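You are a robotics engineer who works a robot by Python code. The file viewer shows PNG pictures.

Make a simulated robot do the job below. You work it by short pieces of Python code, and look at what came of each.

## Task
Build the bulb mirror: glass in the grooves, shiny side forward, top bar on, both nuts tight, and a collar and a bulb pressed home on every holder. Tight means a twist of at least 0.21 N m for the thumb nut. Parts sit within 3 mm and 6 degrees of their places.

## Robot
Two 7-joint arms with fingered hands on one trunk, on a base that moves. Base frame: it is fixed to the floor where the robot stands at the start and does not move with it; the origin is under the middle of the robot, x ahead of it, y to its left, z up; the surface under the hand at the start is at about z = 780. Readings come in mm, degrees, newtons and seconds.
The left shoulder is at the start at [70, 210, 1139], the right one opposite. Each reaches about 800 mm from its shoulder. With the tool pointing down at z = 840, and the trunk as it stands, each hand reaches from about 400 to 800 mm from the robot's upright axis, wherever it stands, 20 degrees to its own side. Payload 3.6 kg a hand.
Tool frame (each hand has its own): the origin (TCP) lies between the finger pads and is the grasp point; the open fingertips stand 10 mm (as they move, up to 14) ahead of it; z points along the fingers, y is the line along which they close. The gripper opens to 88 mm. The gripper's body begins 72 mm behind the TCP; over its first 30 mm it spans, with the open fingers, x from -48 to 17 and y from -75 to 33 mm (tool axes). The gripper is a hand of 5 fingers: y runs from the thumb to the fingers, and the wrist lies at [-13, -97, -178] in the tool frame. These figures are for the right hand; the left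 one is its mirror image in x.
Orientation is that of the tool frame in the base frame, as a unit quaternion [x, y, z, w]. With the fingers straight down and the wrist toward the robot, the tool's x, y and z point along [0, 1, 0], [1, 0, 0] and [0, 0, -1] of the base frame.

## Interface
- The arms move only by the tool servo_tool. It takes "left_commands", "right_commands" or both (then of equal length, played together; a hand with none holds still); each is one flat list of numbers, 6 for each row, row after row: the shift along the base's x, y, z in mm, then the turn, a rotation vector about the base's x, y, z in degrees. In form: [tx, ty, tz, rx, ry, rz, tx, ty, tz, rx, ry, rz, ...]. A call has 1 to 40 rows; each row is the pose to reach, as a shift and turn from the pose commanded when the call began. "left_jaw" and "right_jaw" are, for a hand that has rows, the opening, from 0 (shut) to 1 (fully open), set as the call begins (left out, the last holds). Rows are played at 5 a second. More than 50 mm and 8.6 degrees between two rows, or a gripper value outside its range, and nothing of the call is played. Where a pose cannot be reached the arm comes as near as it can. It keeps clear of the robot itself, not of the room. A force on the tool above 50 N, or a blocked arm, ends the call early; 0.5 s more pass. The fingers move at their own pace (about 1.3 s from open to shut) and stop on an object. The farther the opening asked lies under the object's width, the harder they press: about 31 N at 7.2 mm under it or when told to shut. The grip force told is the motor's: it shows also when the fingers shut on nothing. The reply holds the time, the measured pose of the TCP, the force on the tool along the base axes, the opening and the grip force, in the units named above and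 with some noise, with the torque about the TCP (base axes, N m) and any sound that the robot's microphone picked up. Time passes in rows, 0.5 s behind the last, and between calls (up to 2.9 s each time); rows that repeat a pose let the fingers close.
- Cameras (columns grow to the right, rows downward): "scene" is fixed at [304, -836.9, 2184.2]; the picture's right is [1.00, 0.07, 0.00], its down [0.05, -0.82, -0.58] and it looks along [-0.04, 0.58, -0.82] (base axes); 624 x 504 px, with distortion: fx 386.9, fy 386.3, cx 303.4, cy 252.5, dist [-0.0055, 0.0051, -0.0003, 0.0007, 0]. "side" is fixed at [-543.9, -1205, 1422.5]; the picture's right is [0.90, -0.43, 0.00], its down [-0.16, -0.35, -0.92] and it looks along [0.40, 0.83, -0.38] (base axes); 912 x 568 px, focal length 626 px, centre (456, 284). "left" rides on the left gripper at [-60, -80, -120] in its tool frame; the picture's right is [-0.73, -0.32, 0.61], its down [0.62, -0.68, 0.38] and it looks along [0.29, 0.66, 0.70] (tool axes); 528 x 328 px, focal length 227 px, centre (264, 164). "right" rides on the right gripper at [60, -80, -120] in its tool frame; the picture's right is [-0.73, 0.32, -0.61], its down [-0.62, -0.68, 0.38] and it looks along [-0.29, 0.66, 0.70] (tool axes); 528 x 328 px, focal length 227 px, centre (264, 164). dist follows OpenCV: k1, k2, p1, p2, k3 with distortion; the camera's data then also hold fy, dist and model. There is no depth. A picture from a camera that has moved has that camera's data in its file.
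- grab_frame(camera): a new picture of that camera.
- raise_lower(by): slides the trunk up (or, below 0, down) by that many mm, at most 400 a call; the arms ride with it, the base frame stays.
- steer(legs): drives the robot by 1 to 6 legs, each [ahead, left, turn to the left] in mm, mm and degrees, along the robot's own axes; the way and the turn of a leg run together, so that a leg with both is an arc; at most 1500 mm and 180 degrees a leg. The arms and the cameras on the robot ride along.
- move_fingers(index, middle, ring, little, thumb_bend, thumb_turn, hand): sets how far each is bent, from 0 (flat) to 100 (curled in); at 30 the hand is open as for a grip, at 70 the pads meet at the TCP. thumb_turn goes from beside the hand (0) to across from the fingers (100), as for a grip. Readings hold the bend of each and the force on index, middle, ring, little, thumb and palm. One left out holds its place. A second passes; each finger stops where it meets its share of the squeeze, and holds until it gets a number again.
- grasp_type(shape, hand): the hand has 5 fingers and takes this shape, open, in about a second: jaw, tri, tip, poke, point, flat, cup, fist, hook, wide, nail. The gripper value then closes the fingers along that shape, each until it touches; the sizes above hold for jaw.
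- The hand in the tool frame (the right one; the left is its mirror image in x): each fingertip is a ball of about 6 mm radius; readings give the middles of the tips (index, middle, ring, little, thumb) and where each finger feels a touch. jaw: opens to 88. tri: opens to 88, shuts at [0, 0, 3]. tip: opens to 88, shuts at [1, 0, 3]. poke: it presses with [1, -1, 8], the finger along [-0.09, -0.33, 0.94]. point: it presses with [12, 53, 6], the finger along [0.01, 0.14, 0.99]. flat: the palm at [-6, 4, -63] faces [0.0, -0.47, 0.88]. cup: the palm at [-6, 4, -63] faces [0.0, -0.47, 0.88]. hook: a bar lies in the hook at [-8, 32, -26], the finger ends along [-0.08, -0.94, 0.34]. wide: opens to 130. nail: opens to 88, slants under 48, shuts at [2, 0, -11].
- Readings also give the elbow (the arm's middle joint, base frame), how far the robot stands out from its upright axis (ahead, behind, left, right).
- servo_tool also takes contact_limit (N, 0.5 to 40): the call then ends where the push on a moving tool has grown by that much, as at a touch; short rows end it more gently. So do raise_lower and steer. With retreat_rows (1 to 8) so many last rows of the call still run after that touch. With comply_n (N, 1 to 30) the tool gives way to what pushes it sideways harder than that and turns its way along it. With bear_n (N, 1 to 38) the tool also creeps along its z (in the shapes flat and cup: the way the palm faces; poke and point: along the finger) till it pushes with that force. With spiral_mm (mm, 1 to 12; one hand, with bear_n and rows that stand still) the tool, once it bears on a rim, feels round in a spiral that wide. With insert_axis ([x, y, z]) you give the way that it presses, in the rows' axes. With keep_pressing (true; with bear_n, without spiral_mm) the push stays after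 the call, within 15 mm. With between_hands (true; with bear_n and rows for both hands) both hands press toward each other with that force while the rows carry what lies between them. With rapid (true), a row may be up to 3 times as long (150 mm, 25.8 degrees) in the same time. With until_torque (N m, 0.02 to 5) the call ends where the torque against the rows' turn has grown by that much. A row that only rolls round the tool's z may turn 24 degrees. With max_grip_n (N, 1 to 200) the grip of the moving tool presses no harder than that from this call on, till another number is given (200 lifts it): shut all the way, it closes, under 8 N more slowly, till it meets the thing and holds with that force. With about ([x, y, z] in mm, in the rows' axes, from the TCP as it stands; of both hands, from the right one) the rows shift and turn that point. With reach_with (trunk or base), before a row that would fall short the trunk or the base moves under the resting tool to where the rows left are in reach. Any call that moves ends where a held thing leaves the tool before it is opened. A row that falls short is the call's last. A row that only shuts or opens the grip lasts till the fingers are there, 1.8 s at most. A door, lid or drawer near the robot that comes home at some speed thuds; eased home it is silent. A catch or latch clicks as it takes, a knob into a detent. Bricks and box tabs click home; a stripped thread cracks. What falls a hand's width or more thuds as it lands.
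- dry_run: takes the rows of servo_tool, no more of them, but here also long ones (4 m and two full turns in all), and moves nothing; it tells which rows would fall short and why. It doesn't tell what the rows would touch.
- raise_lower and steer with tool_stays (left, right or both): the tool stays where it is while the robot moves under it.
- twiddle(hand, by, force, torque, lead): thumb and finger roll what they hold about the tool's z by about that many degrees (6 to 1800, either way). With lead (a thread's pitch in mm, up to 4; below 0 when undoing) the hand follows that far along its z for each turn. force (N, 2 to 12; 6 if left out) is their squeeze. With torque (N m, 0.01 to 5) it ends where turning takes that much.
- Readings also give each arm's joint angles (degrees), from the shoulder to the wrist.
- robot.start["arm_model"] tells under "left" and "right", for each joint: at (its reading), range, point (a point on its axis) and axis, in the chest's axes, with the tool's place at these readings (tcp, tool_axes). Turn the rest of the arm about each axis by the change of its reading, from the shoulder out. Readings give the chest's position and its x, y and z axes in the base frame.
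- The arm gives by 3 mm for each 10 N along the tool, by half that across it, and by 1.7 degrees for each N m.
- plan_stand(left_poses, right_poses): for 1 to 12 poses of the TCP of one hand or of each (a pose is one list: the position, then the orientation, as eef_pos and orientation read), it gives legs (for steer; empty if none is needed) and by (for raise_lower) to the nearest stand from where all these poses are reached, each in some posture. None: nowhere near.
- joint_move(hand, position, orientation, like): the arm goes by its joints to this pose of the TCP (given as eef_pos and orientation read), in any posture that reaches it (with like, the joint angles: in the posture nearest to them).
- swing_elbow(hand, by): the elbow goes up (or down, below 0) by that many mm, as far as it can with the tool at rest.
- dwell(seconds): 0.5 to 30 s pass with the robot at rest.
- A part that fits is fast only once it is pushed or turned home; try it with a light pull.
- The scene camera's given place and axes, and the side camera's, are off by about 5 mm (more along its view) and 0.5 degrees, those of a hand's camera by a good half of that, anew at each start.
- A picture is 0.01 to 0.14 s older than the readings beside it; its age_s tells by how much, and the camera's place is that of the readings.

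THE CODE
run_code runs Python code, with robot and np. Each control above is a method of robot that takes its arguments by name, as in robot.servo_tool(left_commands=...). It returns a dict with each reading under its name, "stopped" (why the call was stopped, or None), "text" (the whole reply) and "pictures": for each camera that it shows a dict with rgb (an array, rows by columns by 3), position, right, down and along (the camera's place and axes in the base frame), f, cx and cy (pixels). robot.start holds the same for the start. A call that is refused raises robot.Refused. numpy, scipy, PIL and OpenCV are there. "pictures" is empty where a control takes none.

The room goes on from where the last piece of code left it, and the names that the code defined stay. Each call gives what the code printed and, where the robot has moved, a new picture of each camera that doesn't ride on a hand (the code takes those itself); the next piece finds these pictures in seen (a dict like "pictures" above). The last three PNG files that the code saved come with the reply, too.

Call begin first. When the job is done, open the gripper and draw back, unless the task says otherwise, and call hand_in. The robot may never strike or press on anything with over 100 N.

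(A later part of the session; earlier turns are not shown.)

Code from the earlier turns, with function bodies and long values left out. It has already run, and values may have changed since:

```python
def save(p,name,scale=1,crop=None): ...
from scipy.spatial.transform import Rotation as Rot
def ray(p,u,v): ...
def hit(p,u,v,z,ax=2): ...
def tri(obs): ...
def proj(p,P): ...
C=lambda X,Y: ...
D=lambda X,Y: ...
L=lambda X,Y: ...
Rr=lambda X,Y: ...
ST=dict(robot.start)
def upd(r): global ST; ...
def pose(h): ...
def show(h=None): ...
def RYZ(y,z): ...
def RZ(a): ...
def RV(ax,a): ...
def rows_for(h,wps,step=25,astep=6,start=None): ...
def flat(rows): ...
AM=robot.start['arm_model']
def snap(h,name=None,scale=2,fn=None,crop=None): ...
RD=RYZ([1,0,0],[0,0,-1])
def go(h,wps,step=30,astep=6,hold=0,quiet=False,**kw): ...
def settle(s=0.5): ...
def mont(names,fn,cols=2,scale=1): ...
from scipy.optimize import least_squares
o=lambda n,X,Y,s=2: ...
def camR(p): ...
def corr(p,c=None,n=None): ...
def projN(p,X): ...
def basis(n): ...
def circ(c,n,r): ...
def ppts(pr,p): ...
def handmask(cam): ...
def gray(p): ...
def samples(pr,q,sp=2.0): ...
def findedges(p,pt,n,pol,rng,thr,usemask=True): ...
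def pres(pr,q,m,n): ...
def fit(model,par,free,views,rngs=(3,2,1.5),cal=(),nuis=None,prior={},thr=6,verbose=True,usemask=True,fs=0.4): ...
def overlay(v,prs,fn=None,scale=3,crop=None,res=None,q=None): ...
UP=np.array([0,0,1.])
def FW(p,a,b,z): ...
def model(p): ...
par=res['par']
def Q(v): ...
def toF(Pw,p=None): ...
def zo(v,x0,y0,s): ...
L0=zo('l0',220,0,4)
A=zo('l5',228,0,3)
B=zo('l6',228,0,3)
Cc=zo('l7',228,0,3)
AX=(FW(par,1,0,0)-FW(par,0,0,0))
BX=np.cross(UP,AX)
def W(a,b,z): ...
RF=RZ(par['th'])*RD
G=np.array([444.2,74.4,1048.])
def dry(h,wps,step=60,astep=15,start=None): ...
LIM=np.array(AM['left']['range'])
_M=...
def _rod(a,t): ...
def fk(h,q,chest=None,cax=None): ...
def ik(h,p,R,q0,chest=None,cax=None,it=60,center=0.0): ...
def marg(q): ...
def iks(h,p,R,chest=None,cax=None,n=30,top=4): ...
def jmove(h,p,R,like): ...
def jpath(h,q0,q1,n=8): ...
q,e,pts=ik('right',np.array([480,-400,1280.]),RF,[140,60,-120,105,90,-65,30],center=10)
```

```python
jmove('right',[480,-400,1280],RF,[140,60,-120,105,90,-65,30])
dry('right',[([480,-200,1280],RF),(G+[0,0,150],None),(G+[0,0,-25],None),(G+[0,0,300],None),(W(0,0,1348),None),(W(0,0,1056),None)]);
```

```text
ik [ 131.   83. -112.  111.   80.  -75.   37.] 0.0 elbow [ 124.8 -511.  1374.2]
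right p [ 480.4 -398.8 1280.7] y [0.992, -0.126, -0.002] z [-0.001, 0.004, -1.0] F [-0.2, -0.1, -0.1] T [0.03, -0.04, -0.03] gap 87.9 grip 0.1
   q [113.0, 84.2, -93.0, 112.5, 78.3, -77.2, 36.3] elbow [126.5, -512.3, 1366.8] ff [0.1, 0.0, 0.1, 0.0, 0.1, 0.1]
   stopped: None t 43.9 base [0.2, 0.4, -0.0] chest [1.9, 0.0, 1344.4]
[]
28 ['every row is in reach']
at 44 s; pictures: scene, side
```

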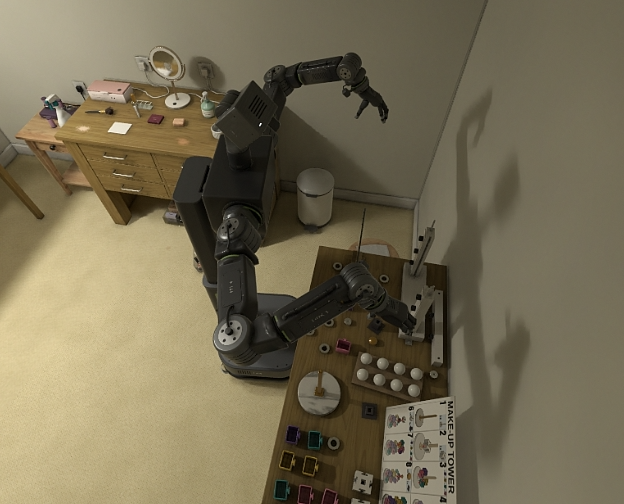

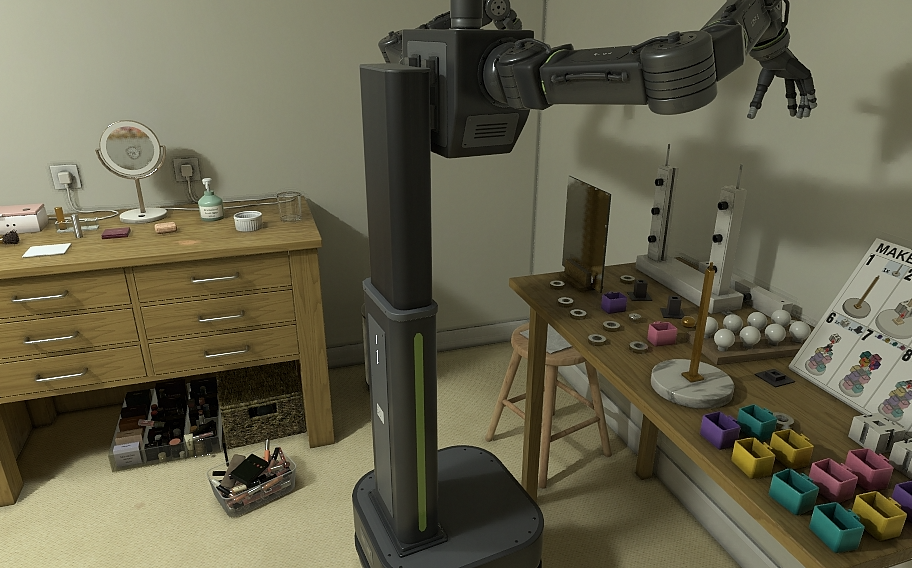

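```python
go('right',[([480,-200,1280],RF),(G+[0,0,130],None)])
def jaw(h,v,n=1,**kw):
    r=upd(robot.servo_tool(**{h+'_commands':[0]*6*n,h+'_jaw':v},**kw))
    print('jaw',v,'gap',r[h+'_finger_gap'],'grip',r[h+'_gripper_force'],'F',r[h+'_contact_force'],'tips',r[h+'_fingertips'],'ff',r[h+'_finger forces'],r['stopped'],[l for l in r['text'].split('\n') if l.split(':')[0] not in robot.start and 'joints allow' not in l]); return r
for v in(0.5,0.25,0.08):
    jaw('right',v); snap('right','rj%d'%(v*100))
jaw('right',0.4);
snap('right','r9');snap('left','l8')
mont(['rj50','rj8','r9','l8'],'m.png')
```

```text
right p [ 443.3   71.6 1177.6] y [0.991, -0.137, -0.003] z [-0.003, 0.0, -1.0] F [0.2, 0.0, 0.0] T [-0.02, 0.0, 0.0] gap 87.9 grip 0.0
   q [122.3, -0.1, -116.1, 109.6, 78.2, -71.6, 119.1] elbow [337.1, -185.0, 1498.4] ff [0.0, 0.0, 0.0, 0.0, 0.1, 0.0]
   stopped: None t 48.7 base [0.2, 0.4, -0.0] chest [3.5, 1.7, 1347.3]
jaw 0.5 gap 43.5 grip 0.0 F [0.3, 0.2, 0.4] tips [[4.7, 28.3, 3.4], [-8.6, 27.8, 3.0], [-22.6, 28.3, 0.4], [-35.9, 29.7, -9.4], [0.0, -27.7, 1.8]] ff [0.1, 0.0, 0.0, 0.1, 0.0, 0.0] None ['left_mean force: [-0.07, 0.04, -0.21]', 'right_mean force: [0.06, 0.1, -0.19]']
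jaw 0.25 gap 19.4 grip 0.0 F [-0.4, 0.4, 0.0] tips [[5.7, 17.1, 3.9], [-8.7, 17.5, 4.0], [-22.8, 17.4, 0.2], [-36.1, 18.7, -9.4], [0.2, -15.9, 3.1]] ff [0.0, 0.0, 0.0, 0.0, 0.0, 0.0] None ['left_mean force: [0.0, -0.11, 0.0]', 'right_mean force: [0.02, 0.04, -0.06]']
jaw 0.08 gap 7.8 grip 0.1 F [0.2, 0.9, -0.2] tips [[5.7, 8.9, 3.7], [-9.6, 8.4, 3.1], [-22.7, 9.8, -0.4], [-35.7, 11.7, -9.2], [0.3, -6.5, 1.4]] ff [0.1, 0.0, 0.0, 0.0, 0.0, 0.1] None ['left_mean force: [0.19, 0.05, 0.0]', 'right_mean force: [-0.01, -0.08, 0.2]']
jaw 0.4 gap 34.9 grip 0.0 F [0.4, 0.4, -0.4] tips [[5.1, 23.2, 2.6], [-8.9, 23.7, 3.3], [-23.4, 23.9, -0.2], [-36.4, 24.9, -9.9], [-0.4, -24.9, 2.2]] ff [0.1, 0.0, 0.0, 0.0, 0.0, 0.1] None ['left_mean force: [-0.28, -0.08, 0.01]', 'right_mean force: [-0.14, 0.02, -0.06]']
at 54 s; pictures: scene, side, m.png
```

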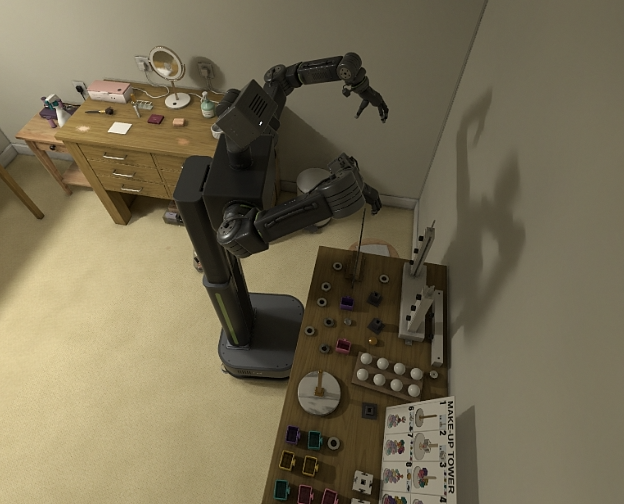

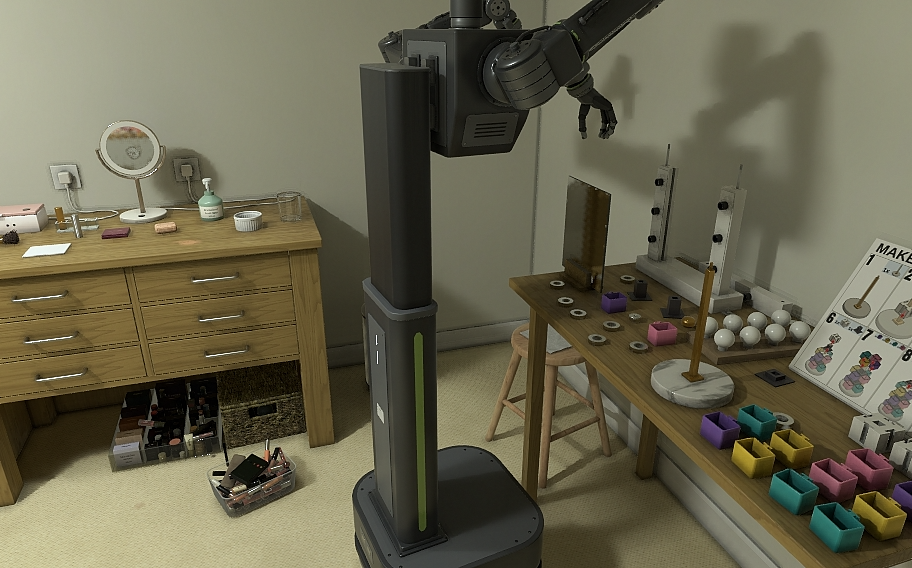

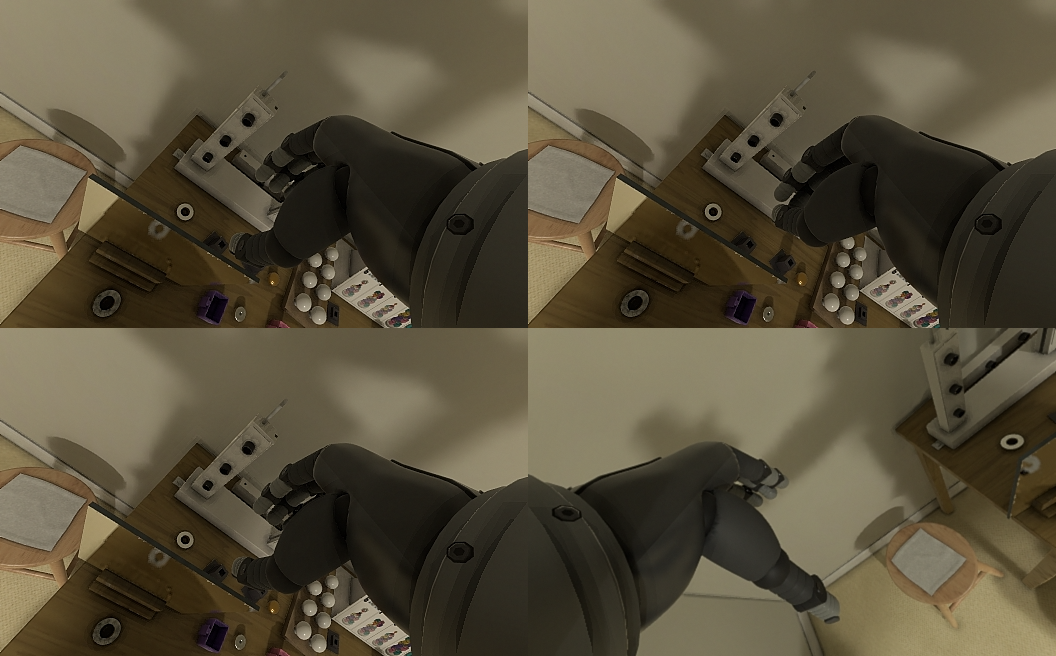

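```python
def goc(h,p,R=None,tol=0.5,n=3,**kw):
    p=np.array(p,float); R=pose(h)[1] if R is None else R
    r=go(h,(p,R),quiet=True,hold=1,**kw); kw.pop('jaw',None)
    for i in range(n):
        if r['stopped'] or 'out of reach' in r['text']: break
        p1,R1=pose(h)
        if np.linalg.norm(p1-p)<tol and np.degrees((R1*R.inv()).magnitude())<0.25: break
        r=go(h,(p,R),quiet=True,hold=1,**kw)
    return r
def glassm(c,Rg,w=210,hh=260,t=5):
    # c: top centre; Rg columns: normal, left, up
    d={};n,l,u=Rg.T
    for s in(-1,1):
        cs=[c+s*n*t/2+l*w/2,c+s*n*t/2-l*w/2,c+s*n*t/2-l*w/2-u*hh,c+s*n*t/2+l*w/2-u*hh]
        for i in range(4): d['g%d%d'%(s,i)]=(('line',[cs[i],cs[(i+1)%4]]),0)
    return d
goc('right',G+[0,0,25],RF); snap('right','r10')
overlay('r10',glassm(G,np.c_[AX,BX,UP]),'a.png',3,(0,60,400,328)); show('right')
```

```text
right p [ 443.2   74.2 1071.8] y [0.991, -0.134, 0.001] z [0.002, 0.001, -1.0] F [0.1, -0.2, 0.2] T [-0.02, -0.03, -0.02] gap 35.3 grip 0.0
   q [103.1, -1.5, -119.2, 106.6, 59.8, -76.3, 125.2] elbow [372.0, -178.2, 1402.1] ff [0.0, 0.1, 0.1, 0.0, 0.0, 0.0]
   stopped: None t 57.2 base [0.2, 0.4, -0.0] chest [3.7, 2.5, 1345.7]
at 57 s; pictures: scene, side, a.png
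```

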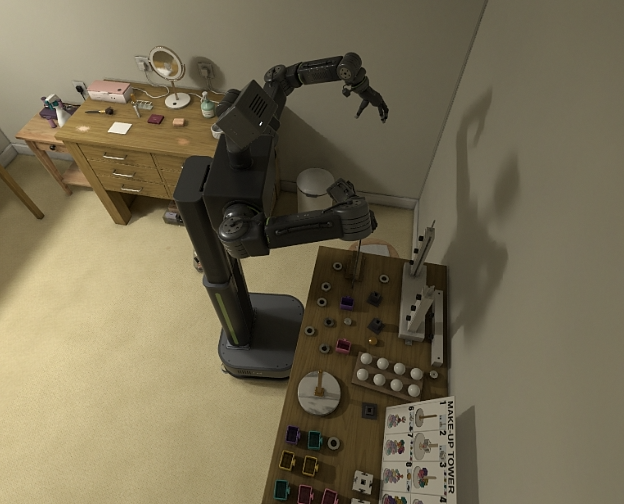

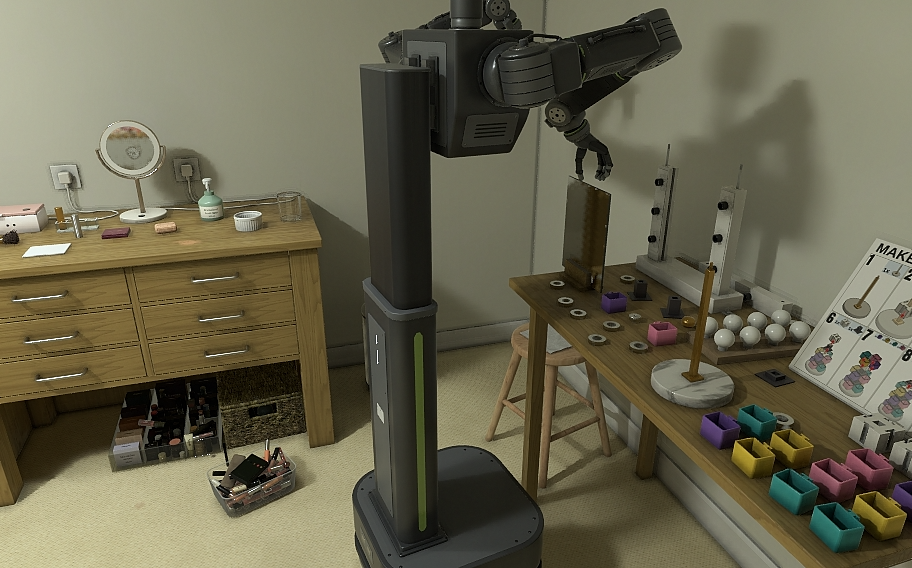

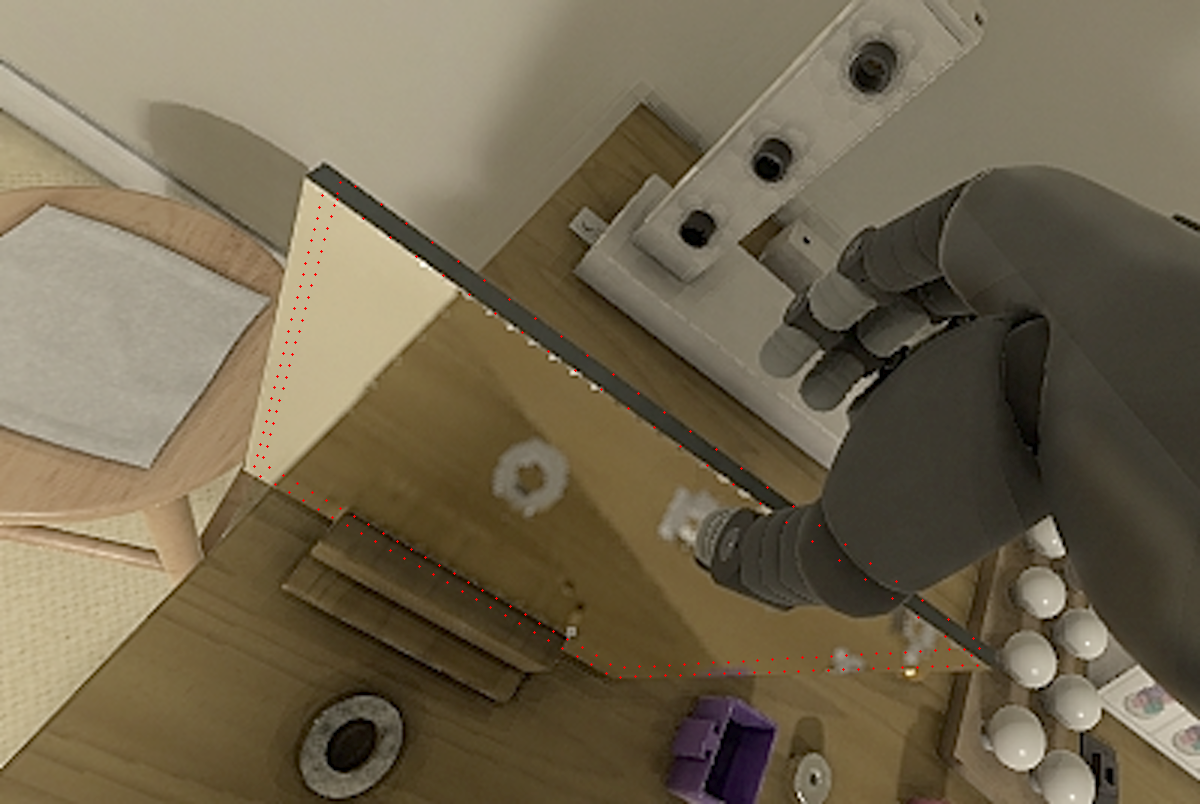

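```python
np.set_printoptions(precision=2)
Z=zo('r10',0,60,3)
gR,e=tri([A(556,157),B(706,214),Cc(654,398),L0(628,846),Z(997,665)]);print(gR,e)
gL,e=tri([A(311,516),B(356,652),(Q('l2'),953/2,597/2),Z(316,170)]);print(gL,e)
print(np.linalg.norm(gL-gR),np.degrees(np.arctan2(gR[0]-gL[0],gL[1]-gR[1])),(gL+gR)/2)
print(tri([A(543,396),Cc(678,612),L0(762,970),Z(610,678)]),tri([A(390,610),Cc(383,806),Z(243,470)]))
def gmodel(p):
    Rg=Rot.from_euler('zyx',[p['yaw'],p['pit'],p['rol']],degrees=True).as_matrix(); Rg=(RZ(p['yaw'])*Rot.from_euler('yx',[p['pit'],p['rol']],degrees=True)).as_matrix()
    c=np.array([p['x'],p['y'],p['z']]);n,l,u=Rg.T;w,t,hh=p['w'],p['t'],p['h']
    f=c-n*t/2;b=c+n*t/2
    return {'tf':(('line',[f+l*w/2,f-l*w/2]),0),'tb':(('line',[b+l*w/2,b-l*w/2]),0),'tl':(('line',[f+l*w/2,b+l*w/2]),0),'tr':(('line',[f-l*w/2,b-l*w/2]),0),
     'sl':(('line',[f+l*w/2,f+l*w/2-u*hh]),0,lambda v,q:(q['position']-c)@l<w/2 and (q['position']-c)@n<0),'sr':(('line',[f-l*w/2,f-l*w/2-u*hh]),0,lambda v,q:(q['position']-c)@l>-w/2 and (q['position']-c)@n<0)}
gc=(gL+gR)/2
gp=dict(x=gc[0],y=gc[1],z=gc[2],yaw=-7.5,pit=0.4,rol=0,w=np.linalg.norm(gL-gR),t=5,h=260)
rg=fit(gmodel,gp,['x','y','z','yaw','pit','rol','w','t'],['l0','l1','l5','l6','l7','r9','r10'],rngs=(1.5,1.2),thr=4)
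print({k:(round(float(v),2),round(float(rg['sig'].get(k,0)),2)) for k,v in rg['par'].items()})
overlay('r10',gmodel(rg['par']),'a.png',3,(0,60,400,328),res=rg);
```

```text
[ 429.73  -29.56 1050.99] [1.1  0.38 0.27 1.06 1.93]
[ 456.89  179.67 1050.65] [1.01 0.86 1.97 2.01]
210.9904299164628 -7.39534376331187 [ 443.31   75.06 1050.82]
(array([428.09, -30.5 , 786.11]), array([1.11, 1.22, 0.43, 2.  ])) (array([451.84, 178.72, 808.55]), array([2.24, 1.61, 2.64]))
rng 1.5 n 356 med 0.306
rng 1.2 n 368 med 0.302
{'x': (444.12, 0.25), 'y': (75.18, 0.32), 'z': (1049.68, 0.63), 'yaw': (-7.25, 0.08), 'pit': (0.17, 0.11), 'rol': (-0.09, 0.13), 'w': (212.65, 0.55), 't': (5.2, 0.15), 'h': (260.0, 0.0)}
at 57 s; pictures: a.png
```

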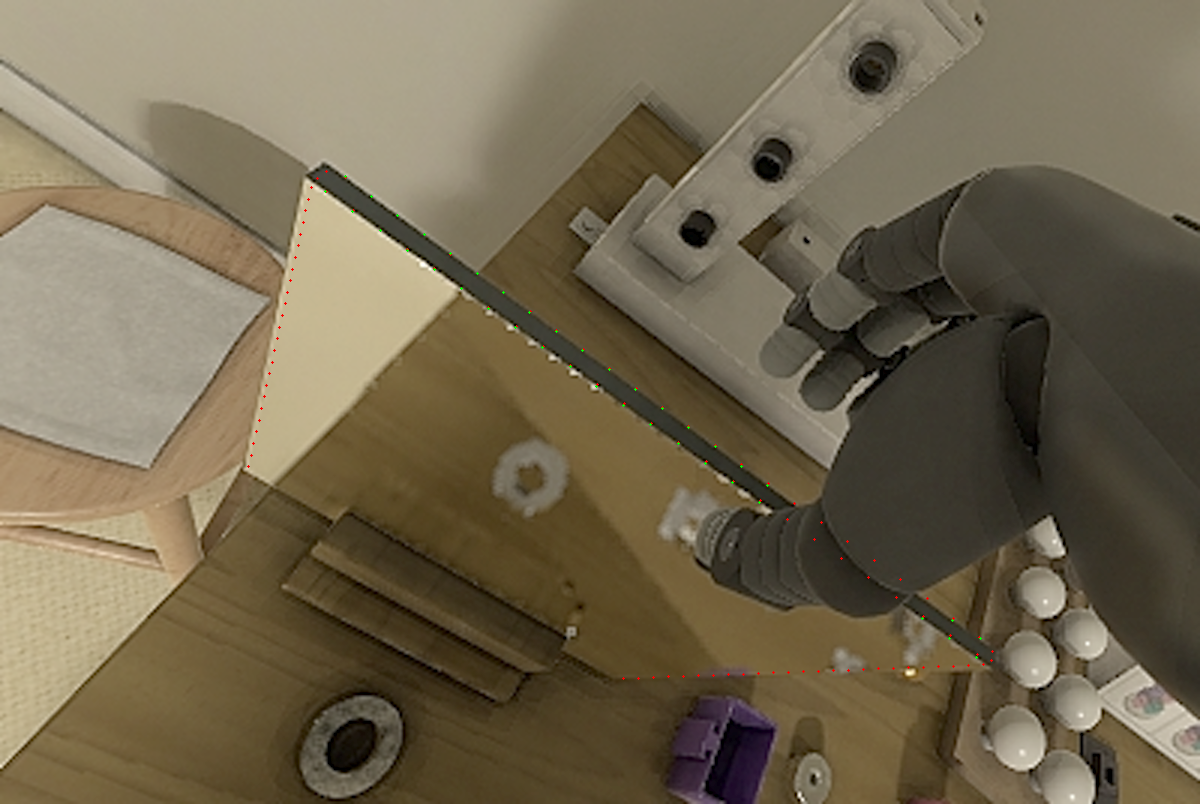

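```python
np.set_printoptions(precision=1)
G=np.array([443.8,75.2,1050.]); RG=RZ(-7.3)*RD
goc('right',G+BX*2+[0,0,-26],RG,contact_limit=4); show('right'); snap('right','r11')
jaw('right',0.15)
jaw('right',0.0,n=4); show('right'); snap('right','r12')
mont(['r11','r12'],'m.png',cols=1,scale=2)
```

```text
right p [ 442.8   74.9 1025.6] y [0.992, -0.127, 0.0] z [0.0, 0.0, -1.0] F [0.3, -1.1, 0.3] T [0.0, 0.01, 0.01] gap 35.3 grip 0.0
   q [93.6, -1.1, -119.0, 103.1, 51.8, -78.7, 123.9] elbow [376.7, -179.4, 1345.6] ff [0.0, 0.0, 0.1, 0.0, 0.1, 0.0]
   stopped: None t 61.8 base [0.2, 0.4, -0.0] chest [3.6, 3.4, 1341.2]
jaw 0.15 gap 9.9 grip 0.1 F [-0.2, 0.6, 0.4] tips [[5.0, 12.9, 4.3], [-9.2, 13.5, 4.0], [-23.4, 13.1, 0.5], [-35.7, 15.2, -9.6], [0.1, -15.4, 2.9]] ff [0.1, 0.0, 0.0, 0.0, 0.0, 0.0] None ['left_mean force: [-0.15, -0.15, -0.13]', 'right_mean force: [0.09, -0.07, -0.08]']
jaw 0.0 gap 0.0 grip 30.5 F [0.0, -1.0, 0.2] tips [[5.5, 4.9, 4.0], [-6.2, 3.3, 2.9], [-22.4, 2.9, 0.6], [-36.3, 2.6, -10.7], [1.0, -7.9, 2.3]] ff [15.8, 8.3, 4.0, 2.9, 30.2, 0.0] None ['left_mean force: [0.01, -0.06, -0.02]', 'right_mean force: [0.02, -0.22, 0.16]', 'right_touch: [[4.8, 2.6, 4.1], [-5.3, 1.1, 2.9], [-23.1, 0.0, 0.0], [-36.6, -1.5, -10.3], [0.8, -2.9, 2.0]]']
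right p [ 444.3   76.8 1024.2] y [0.993, -0.121, 0.0] z [-0.0, -0.006, -1.0] F [0.0, -1.0, 0.2] T [0.0, -0.02, 0.15] gap 0.0 grip 30.5
   q [93.7, -1.0, -119.0, 103.2, 51.8, -78.5, 123.7] elbow [376.7, -179.4, 1345.6] ff [15.8, 8.3, 4.0, 2.9, 30.2, 0.0]
   stopped: None t 65.4 base [0.2, 0.4, -0.0] chest [3.6, 3.3, 1341.2]
at 65 s; pictures: scene, side, m.png
```

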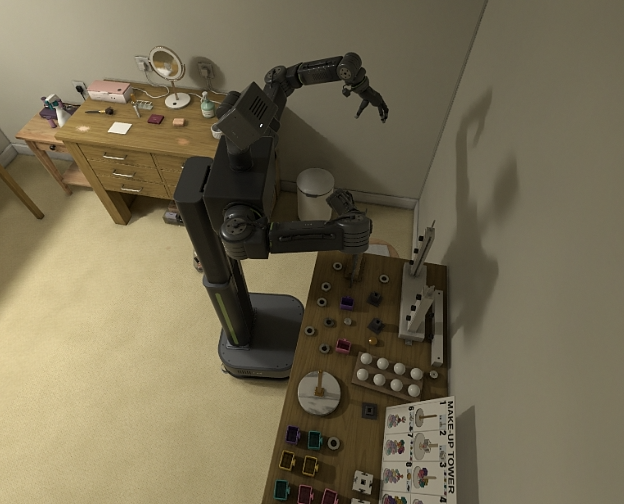

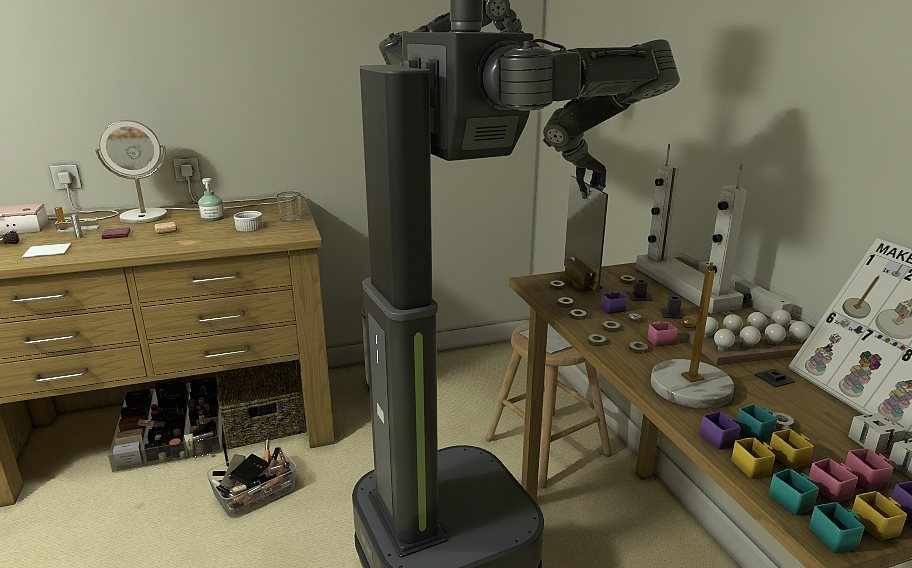

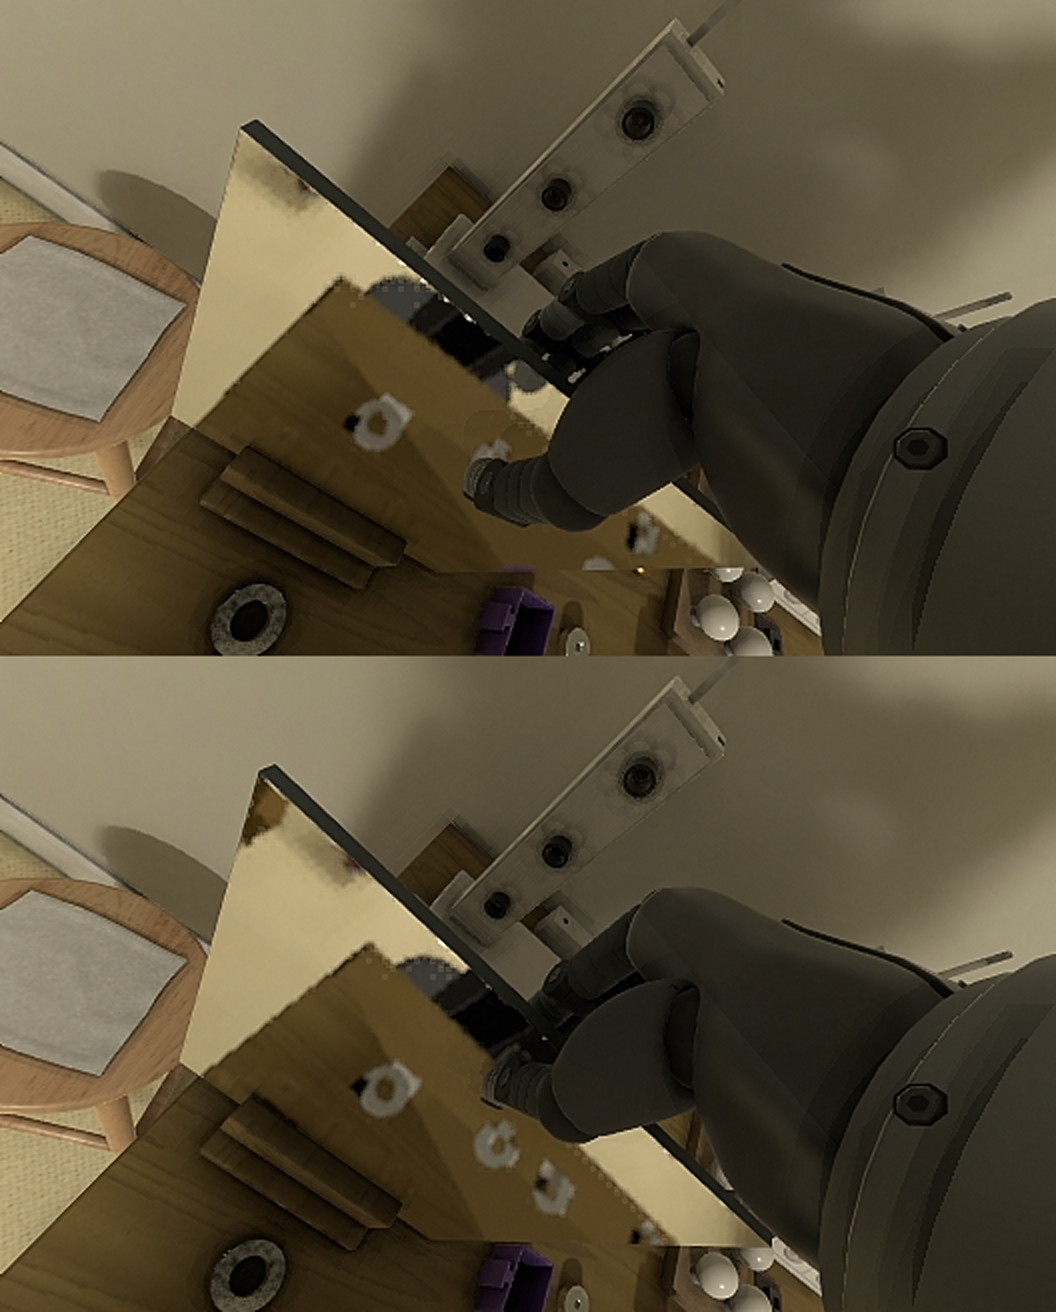

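```python
def rel(h,d=(0,0,0),rv=(0,0,0),n=1,hold=0,pr=True,**kw):
    rows=[np.r_[np.array(d,float),np.array(rv,float)]*(i+1)/n for i in range(n)]; rows+=[rows[-1]]*hold
    if 'jaw' in kw: kw[h+'_jaw']=kw.pop('jaw')
    r=upd(robot.servo_tool(**{h+'_commands':flat(rows)},**kw))
    if pr:
        p,R=pose(h)
        print('p',p,'F',r.get(h+'_mean force',r[h+'_contact_force']),'T',r[h+'_ft_torque'],'gap',r[h+'_finger_gap'],'ff',r[h+'_finger forces'],'|',r['stopped'],[l for l in r['text'].split('\n') if l.split(':')[0] not in robot.start and 'joints allow' not in l and 'mean force' not in l])
    return r
rel('right',rv=(0,0,3),n=3,hold=2)
rel('right',rv=(0,0,2),n=2,hold=2)
rel('right',d=(0,0,8),n=4,hold=3)
snap('right','r13',2,'a.png');
```

```text
p [ 444.4   78.  1024.6] F [-0.21, -0.49, 0.88] T [0.05, 0.01, 0.07] gap 0.0 ff [17.7, 7.0, 3.0, 1.9, 29.9, 0.1] | None ['right_touch: [[4.8, 1.9, 4.9], [-6.6, 1.0, 3.2], [-23.5, -0.9, -0.5], [-34.9, -3.3, -10.5], [0.6, -4.0, 2.1]]']
p [ 445.5   76.3 1023.9] F [0.18, 0.96, -0.47] T [0.03, -0.01, 0.0] gap 0.0 ff [18.5, 6.1, 2.6, 1.2, 28.5, 0.0] | None ['right_touch: [[6.0, 2.9, 3.3], [-7.8, 1.2, 2.9], [-23.3, -1.8, 0.0], [-35.5, -3.1, -9.9], [0.4, -3.9, 2.2]]']
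p [ 444.5   75.8 1032.3] F [-0.04, 0.25, -5.16] T [0.03, -0.01, -0.01] gap 0.0 ff [18.5, 6.0, 2.4, 1.5, 28.2, 0.0] | None ['right_touch: [[6.1, 3.3, 3.7], [-8.1, 1.8, 2.4], [-23.0, -1.7, 0.0], [-34.5, -3.5, -11.3], [1.5, -3.5, 2.4]]']
at 69 s; pictures: scene, side, a.png
```

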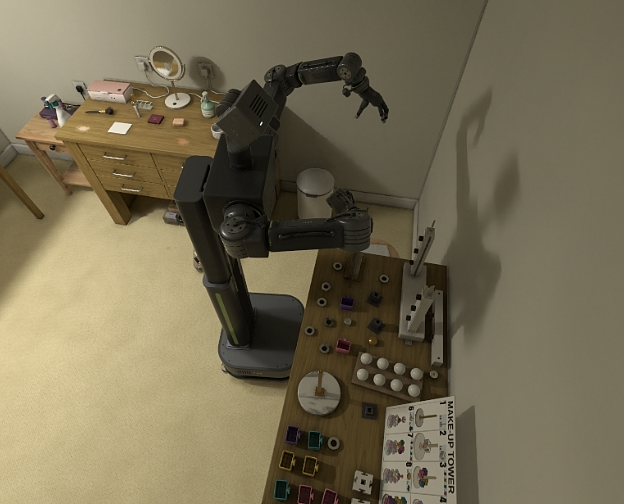

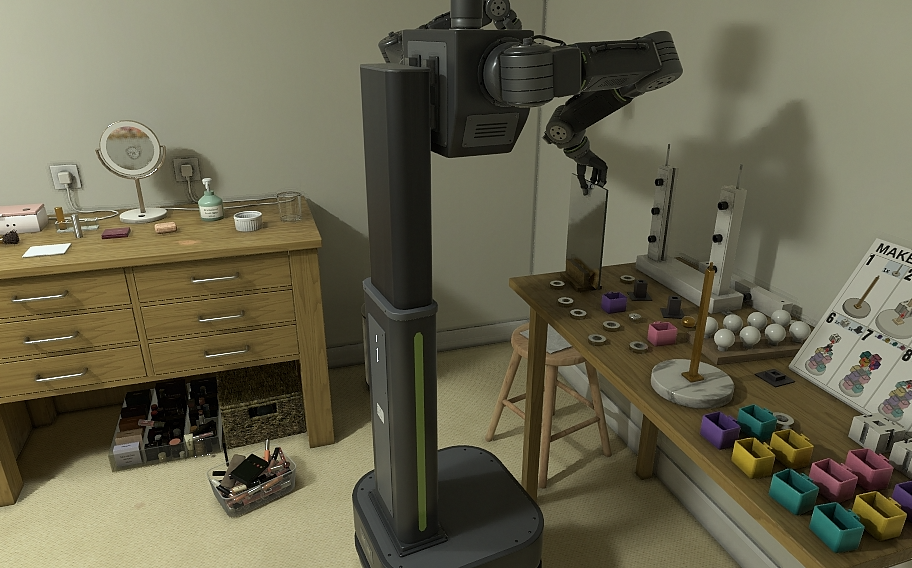

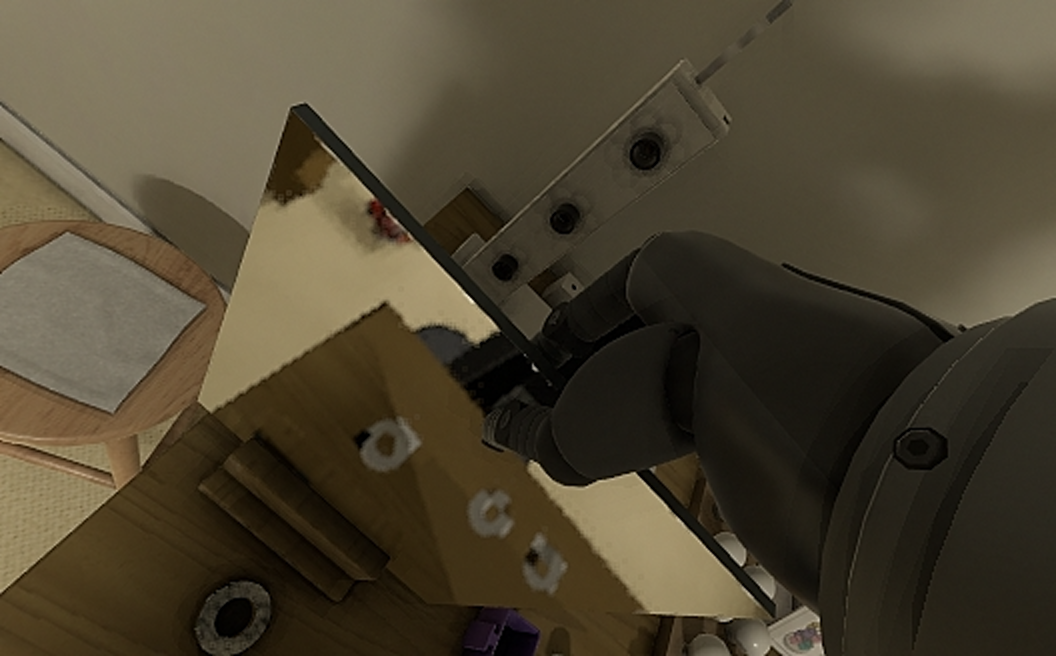

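```python
rel('right',d=(0,0,55),n=14,hold=3)
snap('right','r14',2,'a.png');
rel('right',d=(0,0,100),n=12,hold=3)
snap('right','r15',2,'b.png'); show('right')
```

```text
p [ 443.8   76.9 1087.4] F [-0.07, 0.19, -5.11] T [-0.01, 0.0, 0.0] gap 0.0 ff [18.8, 6.1, 2.2, 1.8, 28.9, 0.1] | None ['right_touch: [[6.7, 2.8, 4.0], [-7.9, 0.4, 3.2], [-21.4, -1.4, 0.4], [-34.7, -4.0, -11.2], [-0.8, -3.7, 1.6]]']
p [ 444.8   75.7 1187.1] F [0.14, -0.29, -4.99] T [-0.01, 0.01, -0.01] gap 0.0 ff [18.9, 5.9, 2.1, 1.8, 28.8, 0.1] | None ['right_touch: [[6.4, 3.3, 3.7], [-8.9, 1.3, 3.4], [-21.7, -2.2, 0.2], [-34.9, -3.6, -11.2], [-0.4, -4.6, 2.2]]']
right p [ 444.8   75.7 1187.1] y [0.999, -0.042, 0.002] z [0.001, -0.007, -1.0] F [0.3, 0.5, -5.3] T [-0.01, 0.01, -0.01] gap 0.0 grip 30.8
   q [122.1, 2.1, -114.3, 110.6, 76.5, -70.7, 113.9] elbow [336.9, -194.8, 1501.2] ff [18.9, 5.9, 2.1, 1.8, 28.8, 0.1]
   stopped: None t 76.6 base [0.2, 0.4, -0.0] chest [4.3, 3.1, 1345.4]
at 77 s; pictures: scene, side, a.png, b.png
```

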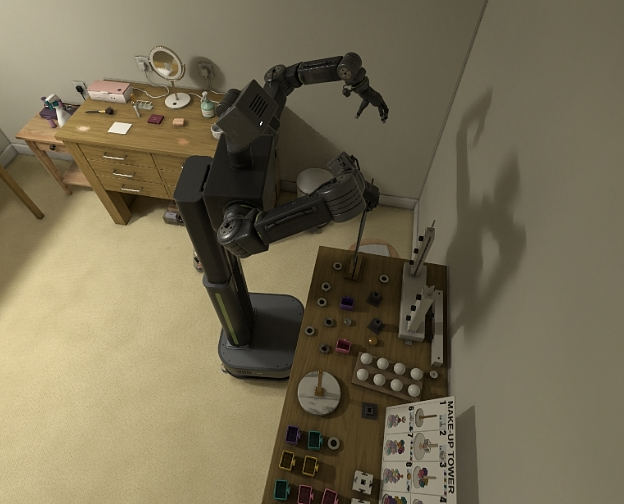

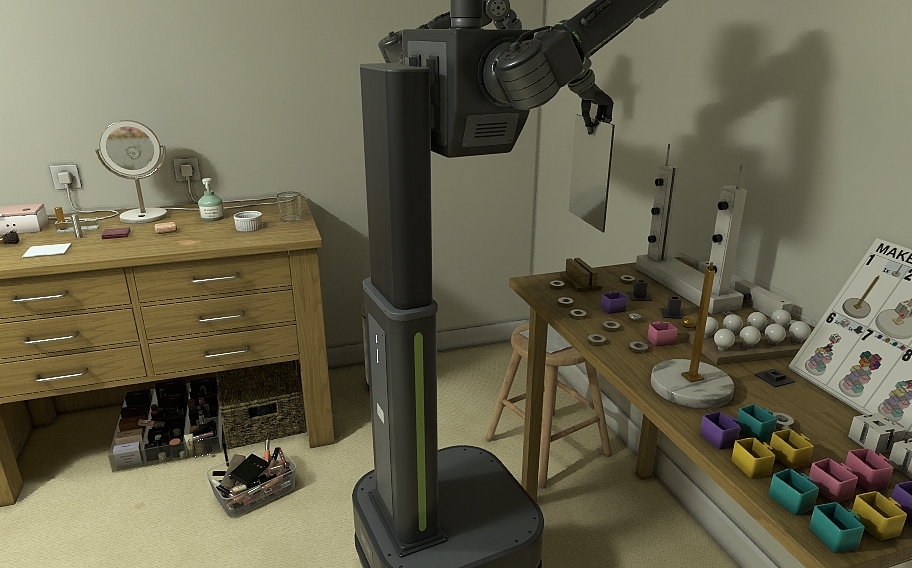

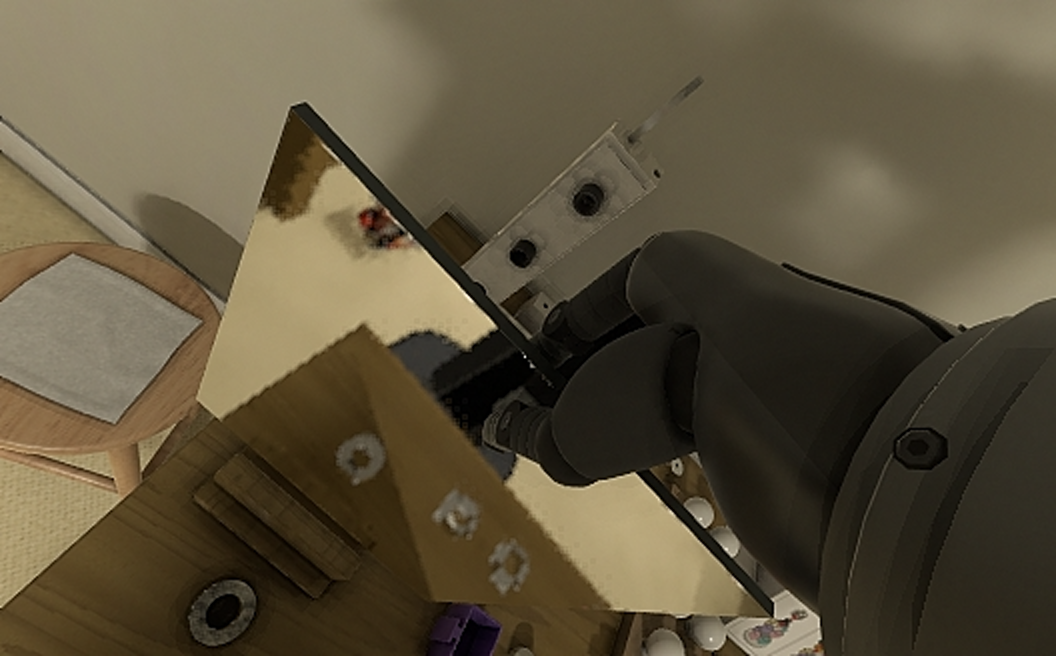

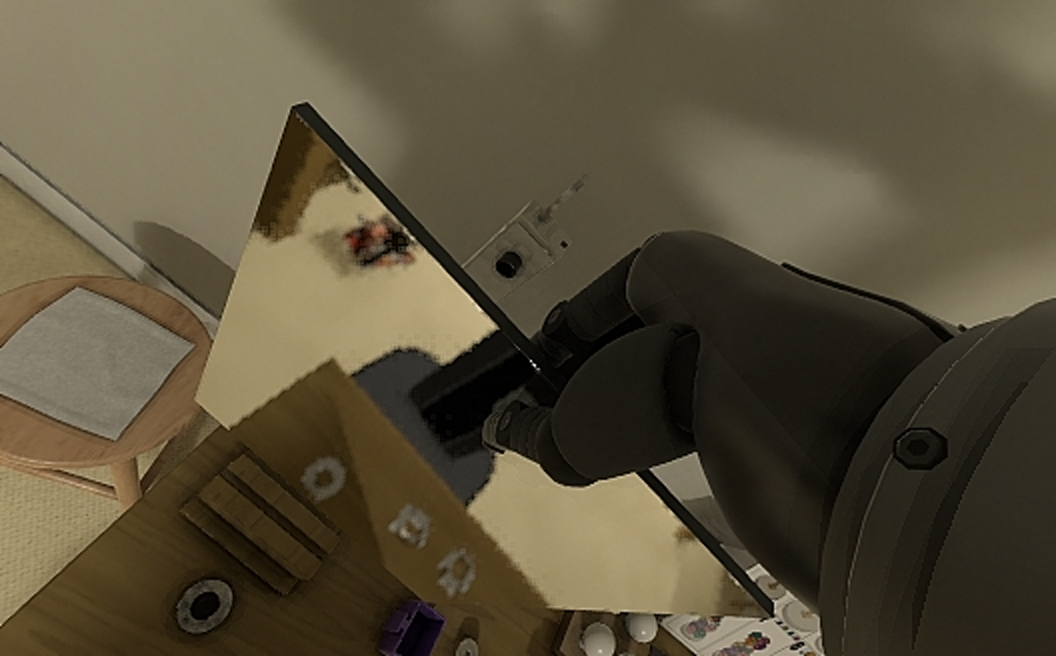

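```python
np.set_printoptions(precision=2)
def gR_(p): return (RZ(p['yaw'])*Rot.from_euler('yx',[p['pit'],p['rol']],degrees=True)).as_matrix()
def gcorn(p):
    n,l,u=gR_(p).T;c=np.array([p['x'],p['y'],p['z']]);d={}
    for a,sa in(('f',-1),('b',1)):
        for b,sb in(('l',1),('r',-1)):
            for cc,sc_ in(('t',0),('d',1)): d[a+b+cc]=c+sa*n*p['t']/2+sb*l*p['w']/2-sc_*u*p['h']
    return d
def gmodel(p):
    k=gcorn(p);n,l,u=gR_(p).T;c=np.array([p['x'],p['y'],p['z']]);w=p['w']
    ln=lambda a,b,f=None:(('line',[k[a],k[b]]),0,f)
    fr=lambda v,q:(q['position']-c)@n<0
    ab=lambda v,q:(q['position']-c)@u>0
    return {'tf':ln('flt','frt'),'tb':ln('blt','brt',ab),'tl':ln('flt','blt',ab),'sl':ln('flt','fld',fr),'sr':ln('frt','frd',fr),'bot':ln('fld','frd',fr),
            'slb':ln('blt','bld',lambda v,q:(q['position']-c)@l>w/2),'srb':ln('brt','brd',lambda v,q:(q['position']-c)@l<-w/2)}
q=Q('r15');gp=dict(x=444,y=74,z=1213,yaw=-12,pit=0,rol=0,w=212,t=5,h=260)
picks={'flt':(291,108),'blt':(305,102),'fld':(195,400),'frt':(771,617),'frd':(430,600)}
ks=['x','y','z','yaw','pit','rol']
def f(x):
    pp=dict(gp);pp.update(zip(ks,x));k=gcorn(pp);return np.concatenate([projN(q,k[n])[0]-np.array(v)/2 for n,v in picks.items()])
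s=least_squares(f,[gp[k] for k in ks]);gp.update(zip(ks,s.x));print(s.x,s.fun)
rg=fit(gmodel,gp,ks,['r15'],rngs=(2,1.2),thr=4)
print({k:(round(float(v),2),round(float(rg['sig'].get(k,0)),2)) for k,v in rg['par'].items()})
overlay('r15',gmodel(rg['par']),'a.png',3,(60,30,420,328),res=rg);
print(pose('right')[0])
```

```text
[ 443.8    75.7  1216.67  -11.97    0.06   -0.86] [-0.45 -0.18  0.15  0.62  0.67 -0.32  0.78 -0.39 -1.57  0.  ]
rng 2 n 96 med 0.127
rng 1.2 n 101 med 0.157
{'x': (443.46, 0.27), 'y': (75.55, 0.33), 'z': (1217.14, 0.28), 'yaw': (-12.23, 0.14), 'pit': (0.38, 0.07), 'rol': (-0.78, 0.12), 'w': (212.0, 0.0), 't': (5.0, 0.0), 'h': (260.0, 0.0)}
[ 444.8   75.7 1187.1]
at 77 s; pictures: a.png
```

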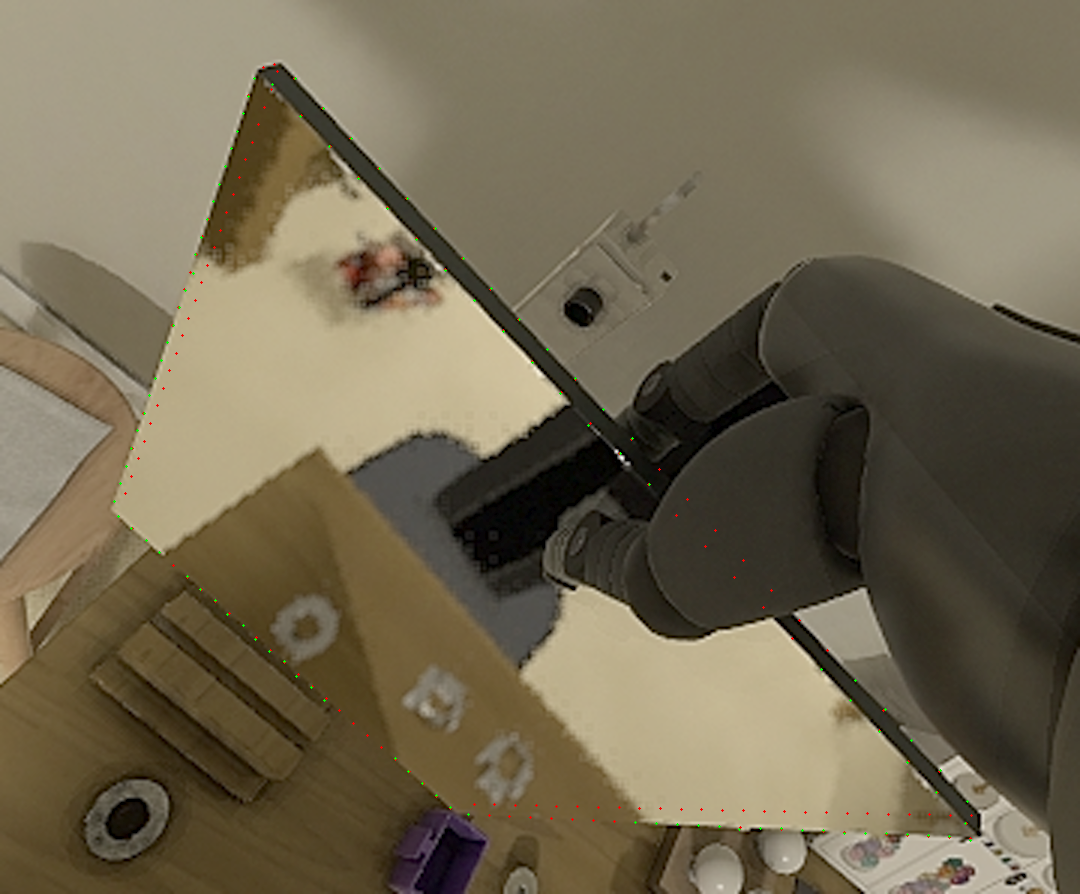

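```python
np.set_printoptions(precision=1)
def inhand(h,c,Rw,tcp=None):
    p,R=tcp or pose(h); return R.inv().apply(np.array(c)-p),R.inv()*Rw
def toolfor(ih,c,Rw):
    R=Rw*ih[1].inv(); return np.array(c)-R.apply(ih[0]),R
g=rg['par'];Rg=Rot.from_matrix(gR_(g));gb=np.array([g['x'],g['y'],g['z']])-260*Rg.as_matrix()[:,2]
IH=inhand('right',gb,Rg);print(IH[0])
RW=RZ(par['th'])
p1,R1=toolfor(IH,W(0,0,1112),RW);print(p1)
p0,_=pose('right')
dry('right',[([470,0,p1[2]],R1),(p1,R1),(p1-[0,0,290],R1)])
go('right',[([470,20,p1[2]],R1),(p1-AX*60,R1)],step=14,astep=2,hold=2)
```

```text
[ -1.8  -4.  229.9]
[ 669.7  -71.5 1342. ]
12 ['every row is in reach']
right p [ 609.4  -63.5 1342. ] y [0.999, 0.034, 0.014] z [0.014, 0.006, -1.0] F [0.8, -0.1, -4.9] T [0.0, -0.03, 0.0] gap 0.0 grip 31.2
   q [127.8, 21.8, -114.5, 82.9, 94.0, -64.4, 58.8] elbow [313.2, -302.1, 1516.4] ff [18.0, 6.4, 2.7, 1.1, 28.1, 0.1]
   stopped: None t 82.1 base [0.2, 0.4, -0.0] chest [4.0, 2.2, 1346.5]
   EXTRA ['left_mean force: [-0.26, 0.36, 0.18]', 'right_mean force: [0.65, -0.16, -4.97]', 'right_touch: [[6.4, 3.0, 4.7], [-7.5, 0.8, 3.7], [-22.1, -1.5, 1.5], [-34.4, -4.1, -10.4], [0.2, -4.5, 2.2]]']
at 82 s; pictures: scene, side
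```

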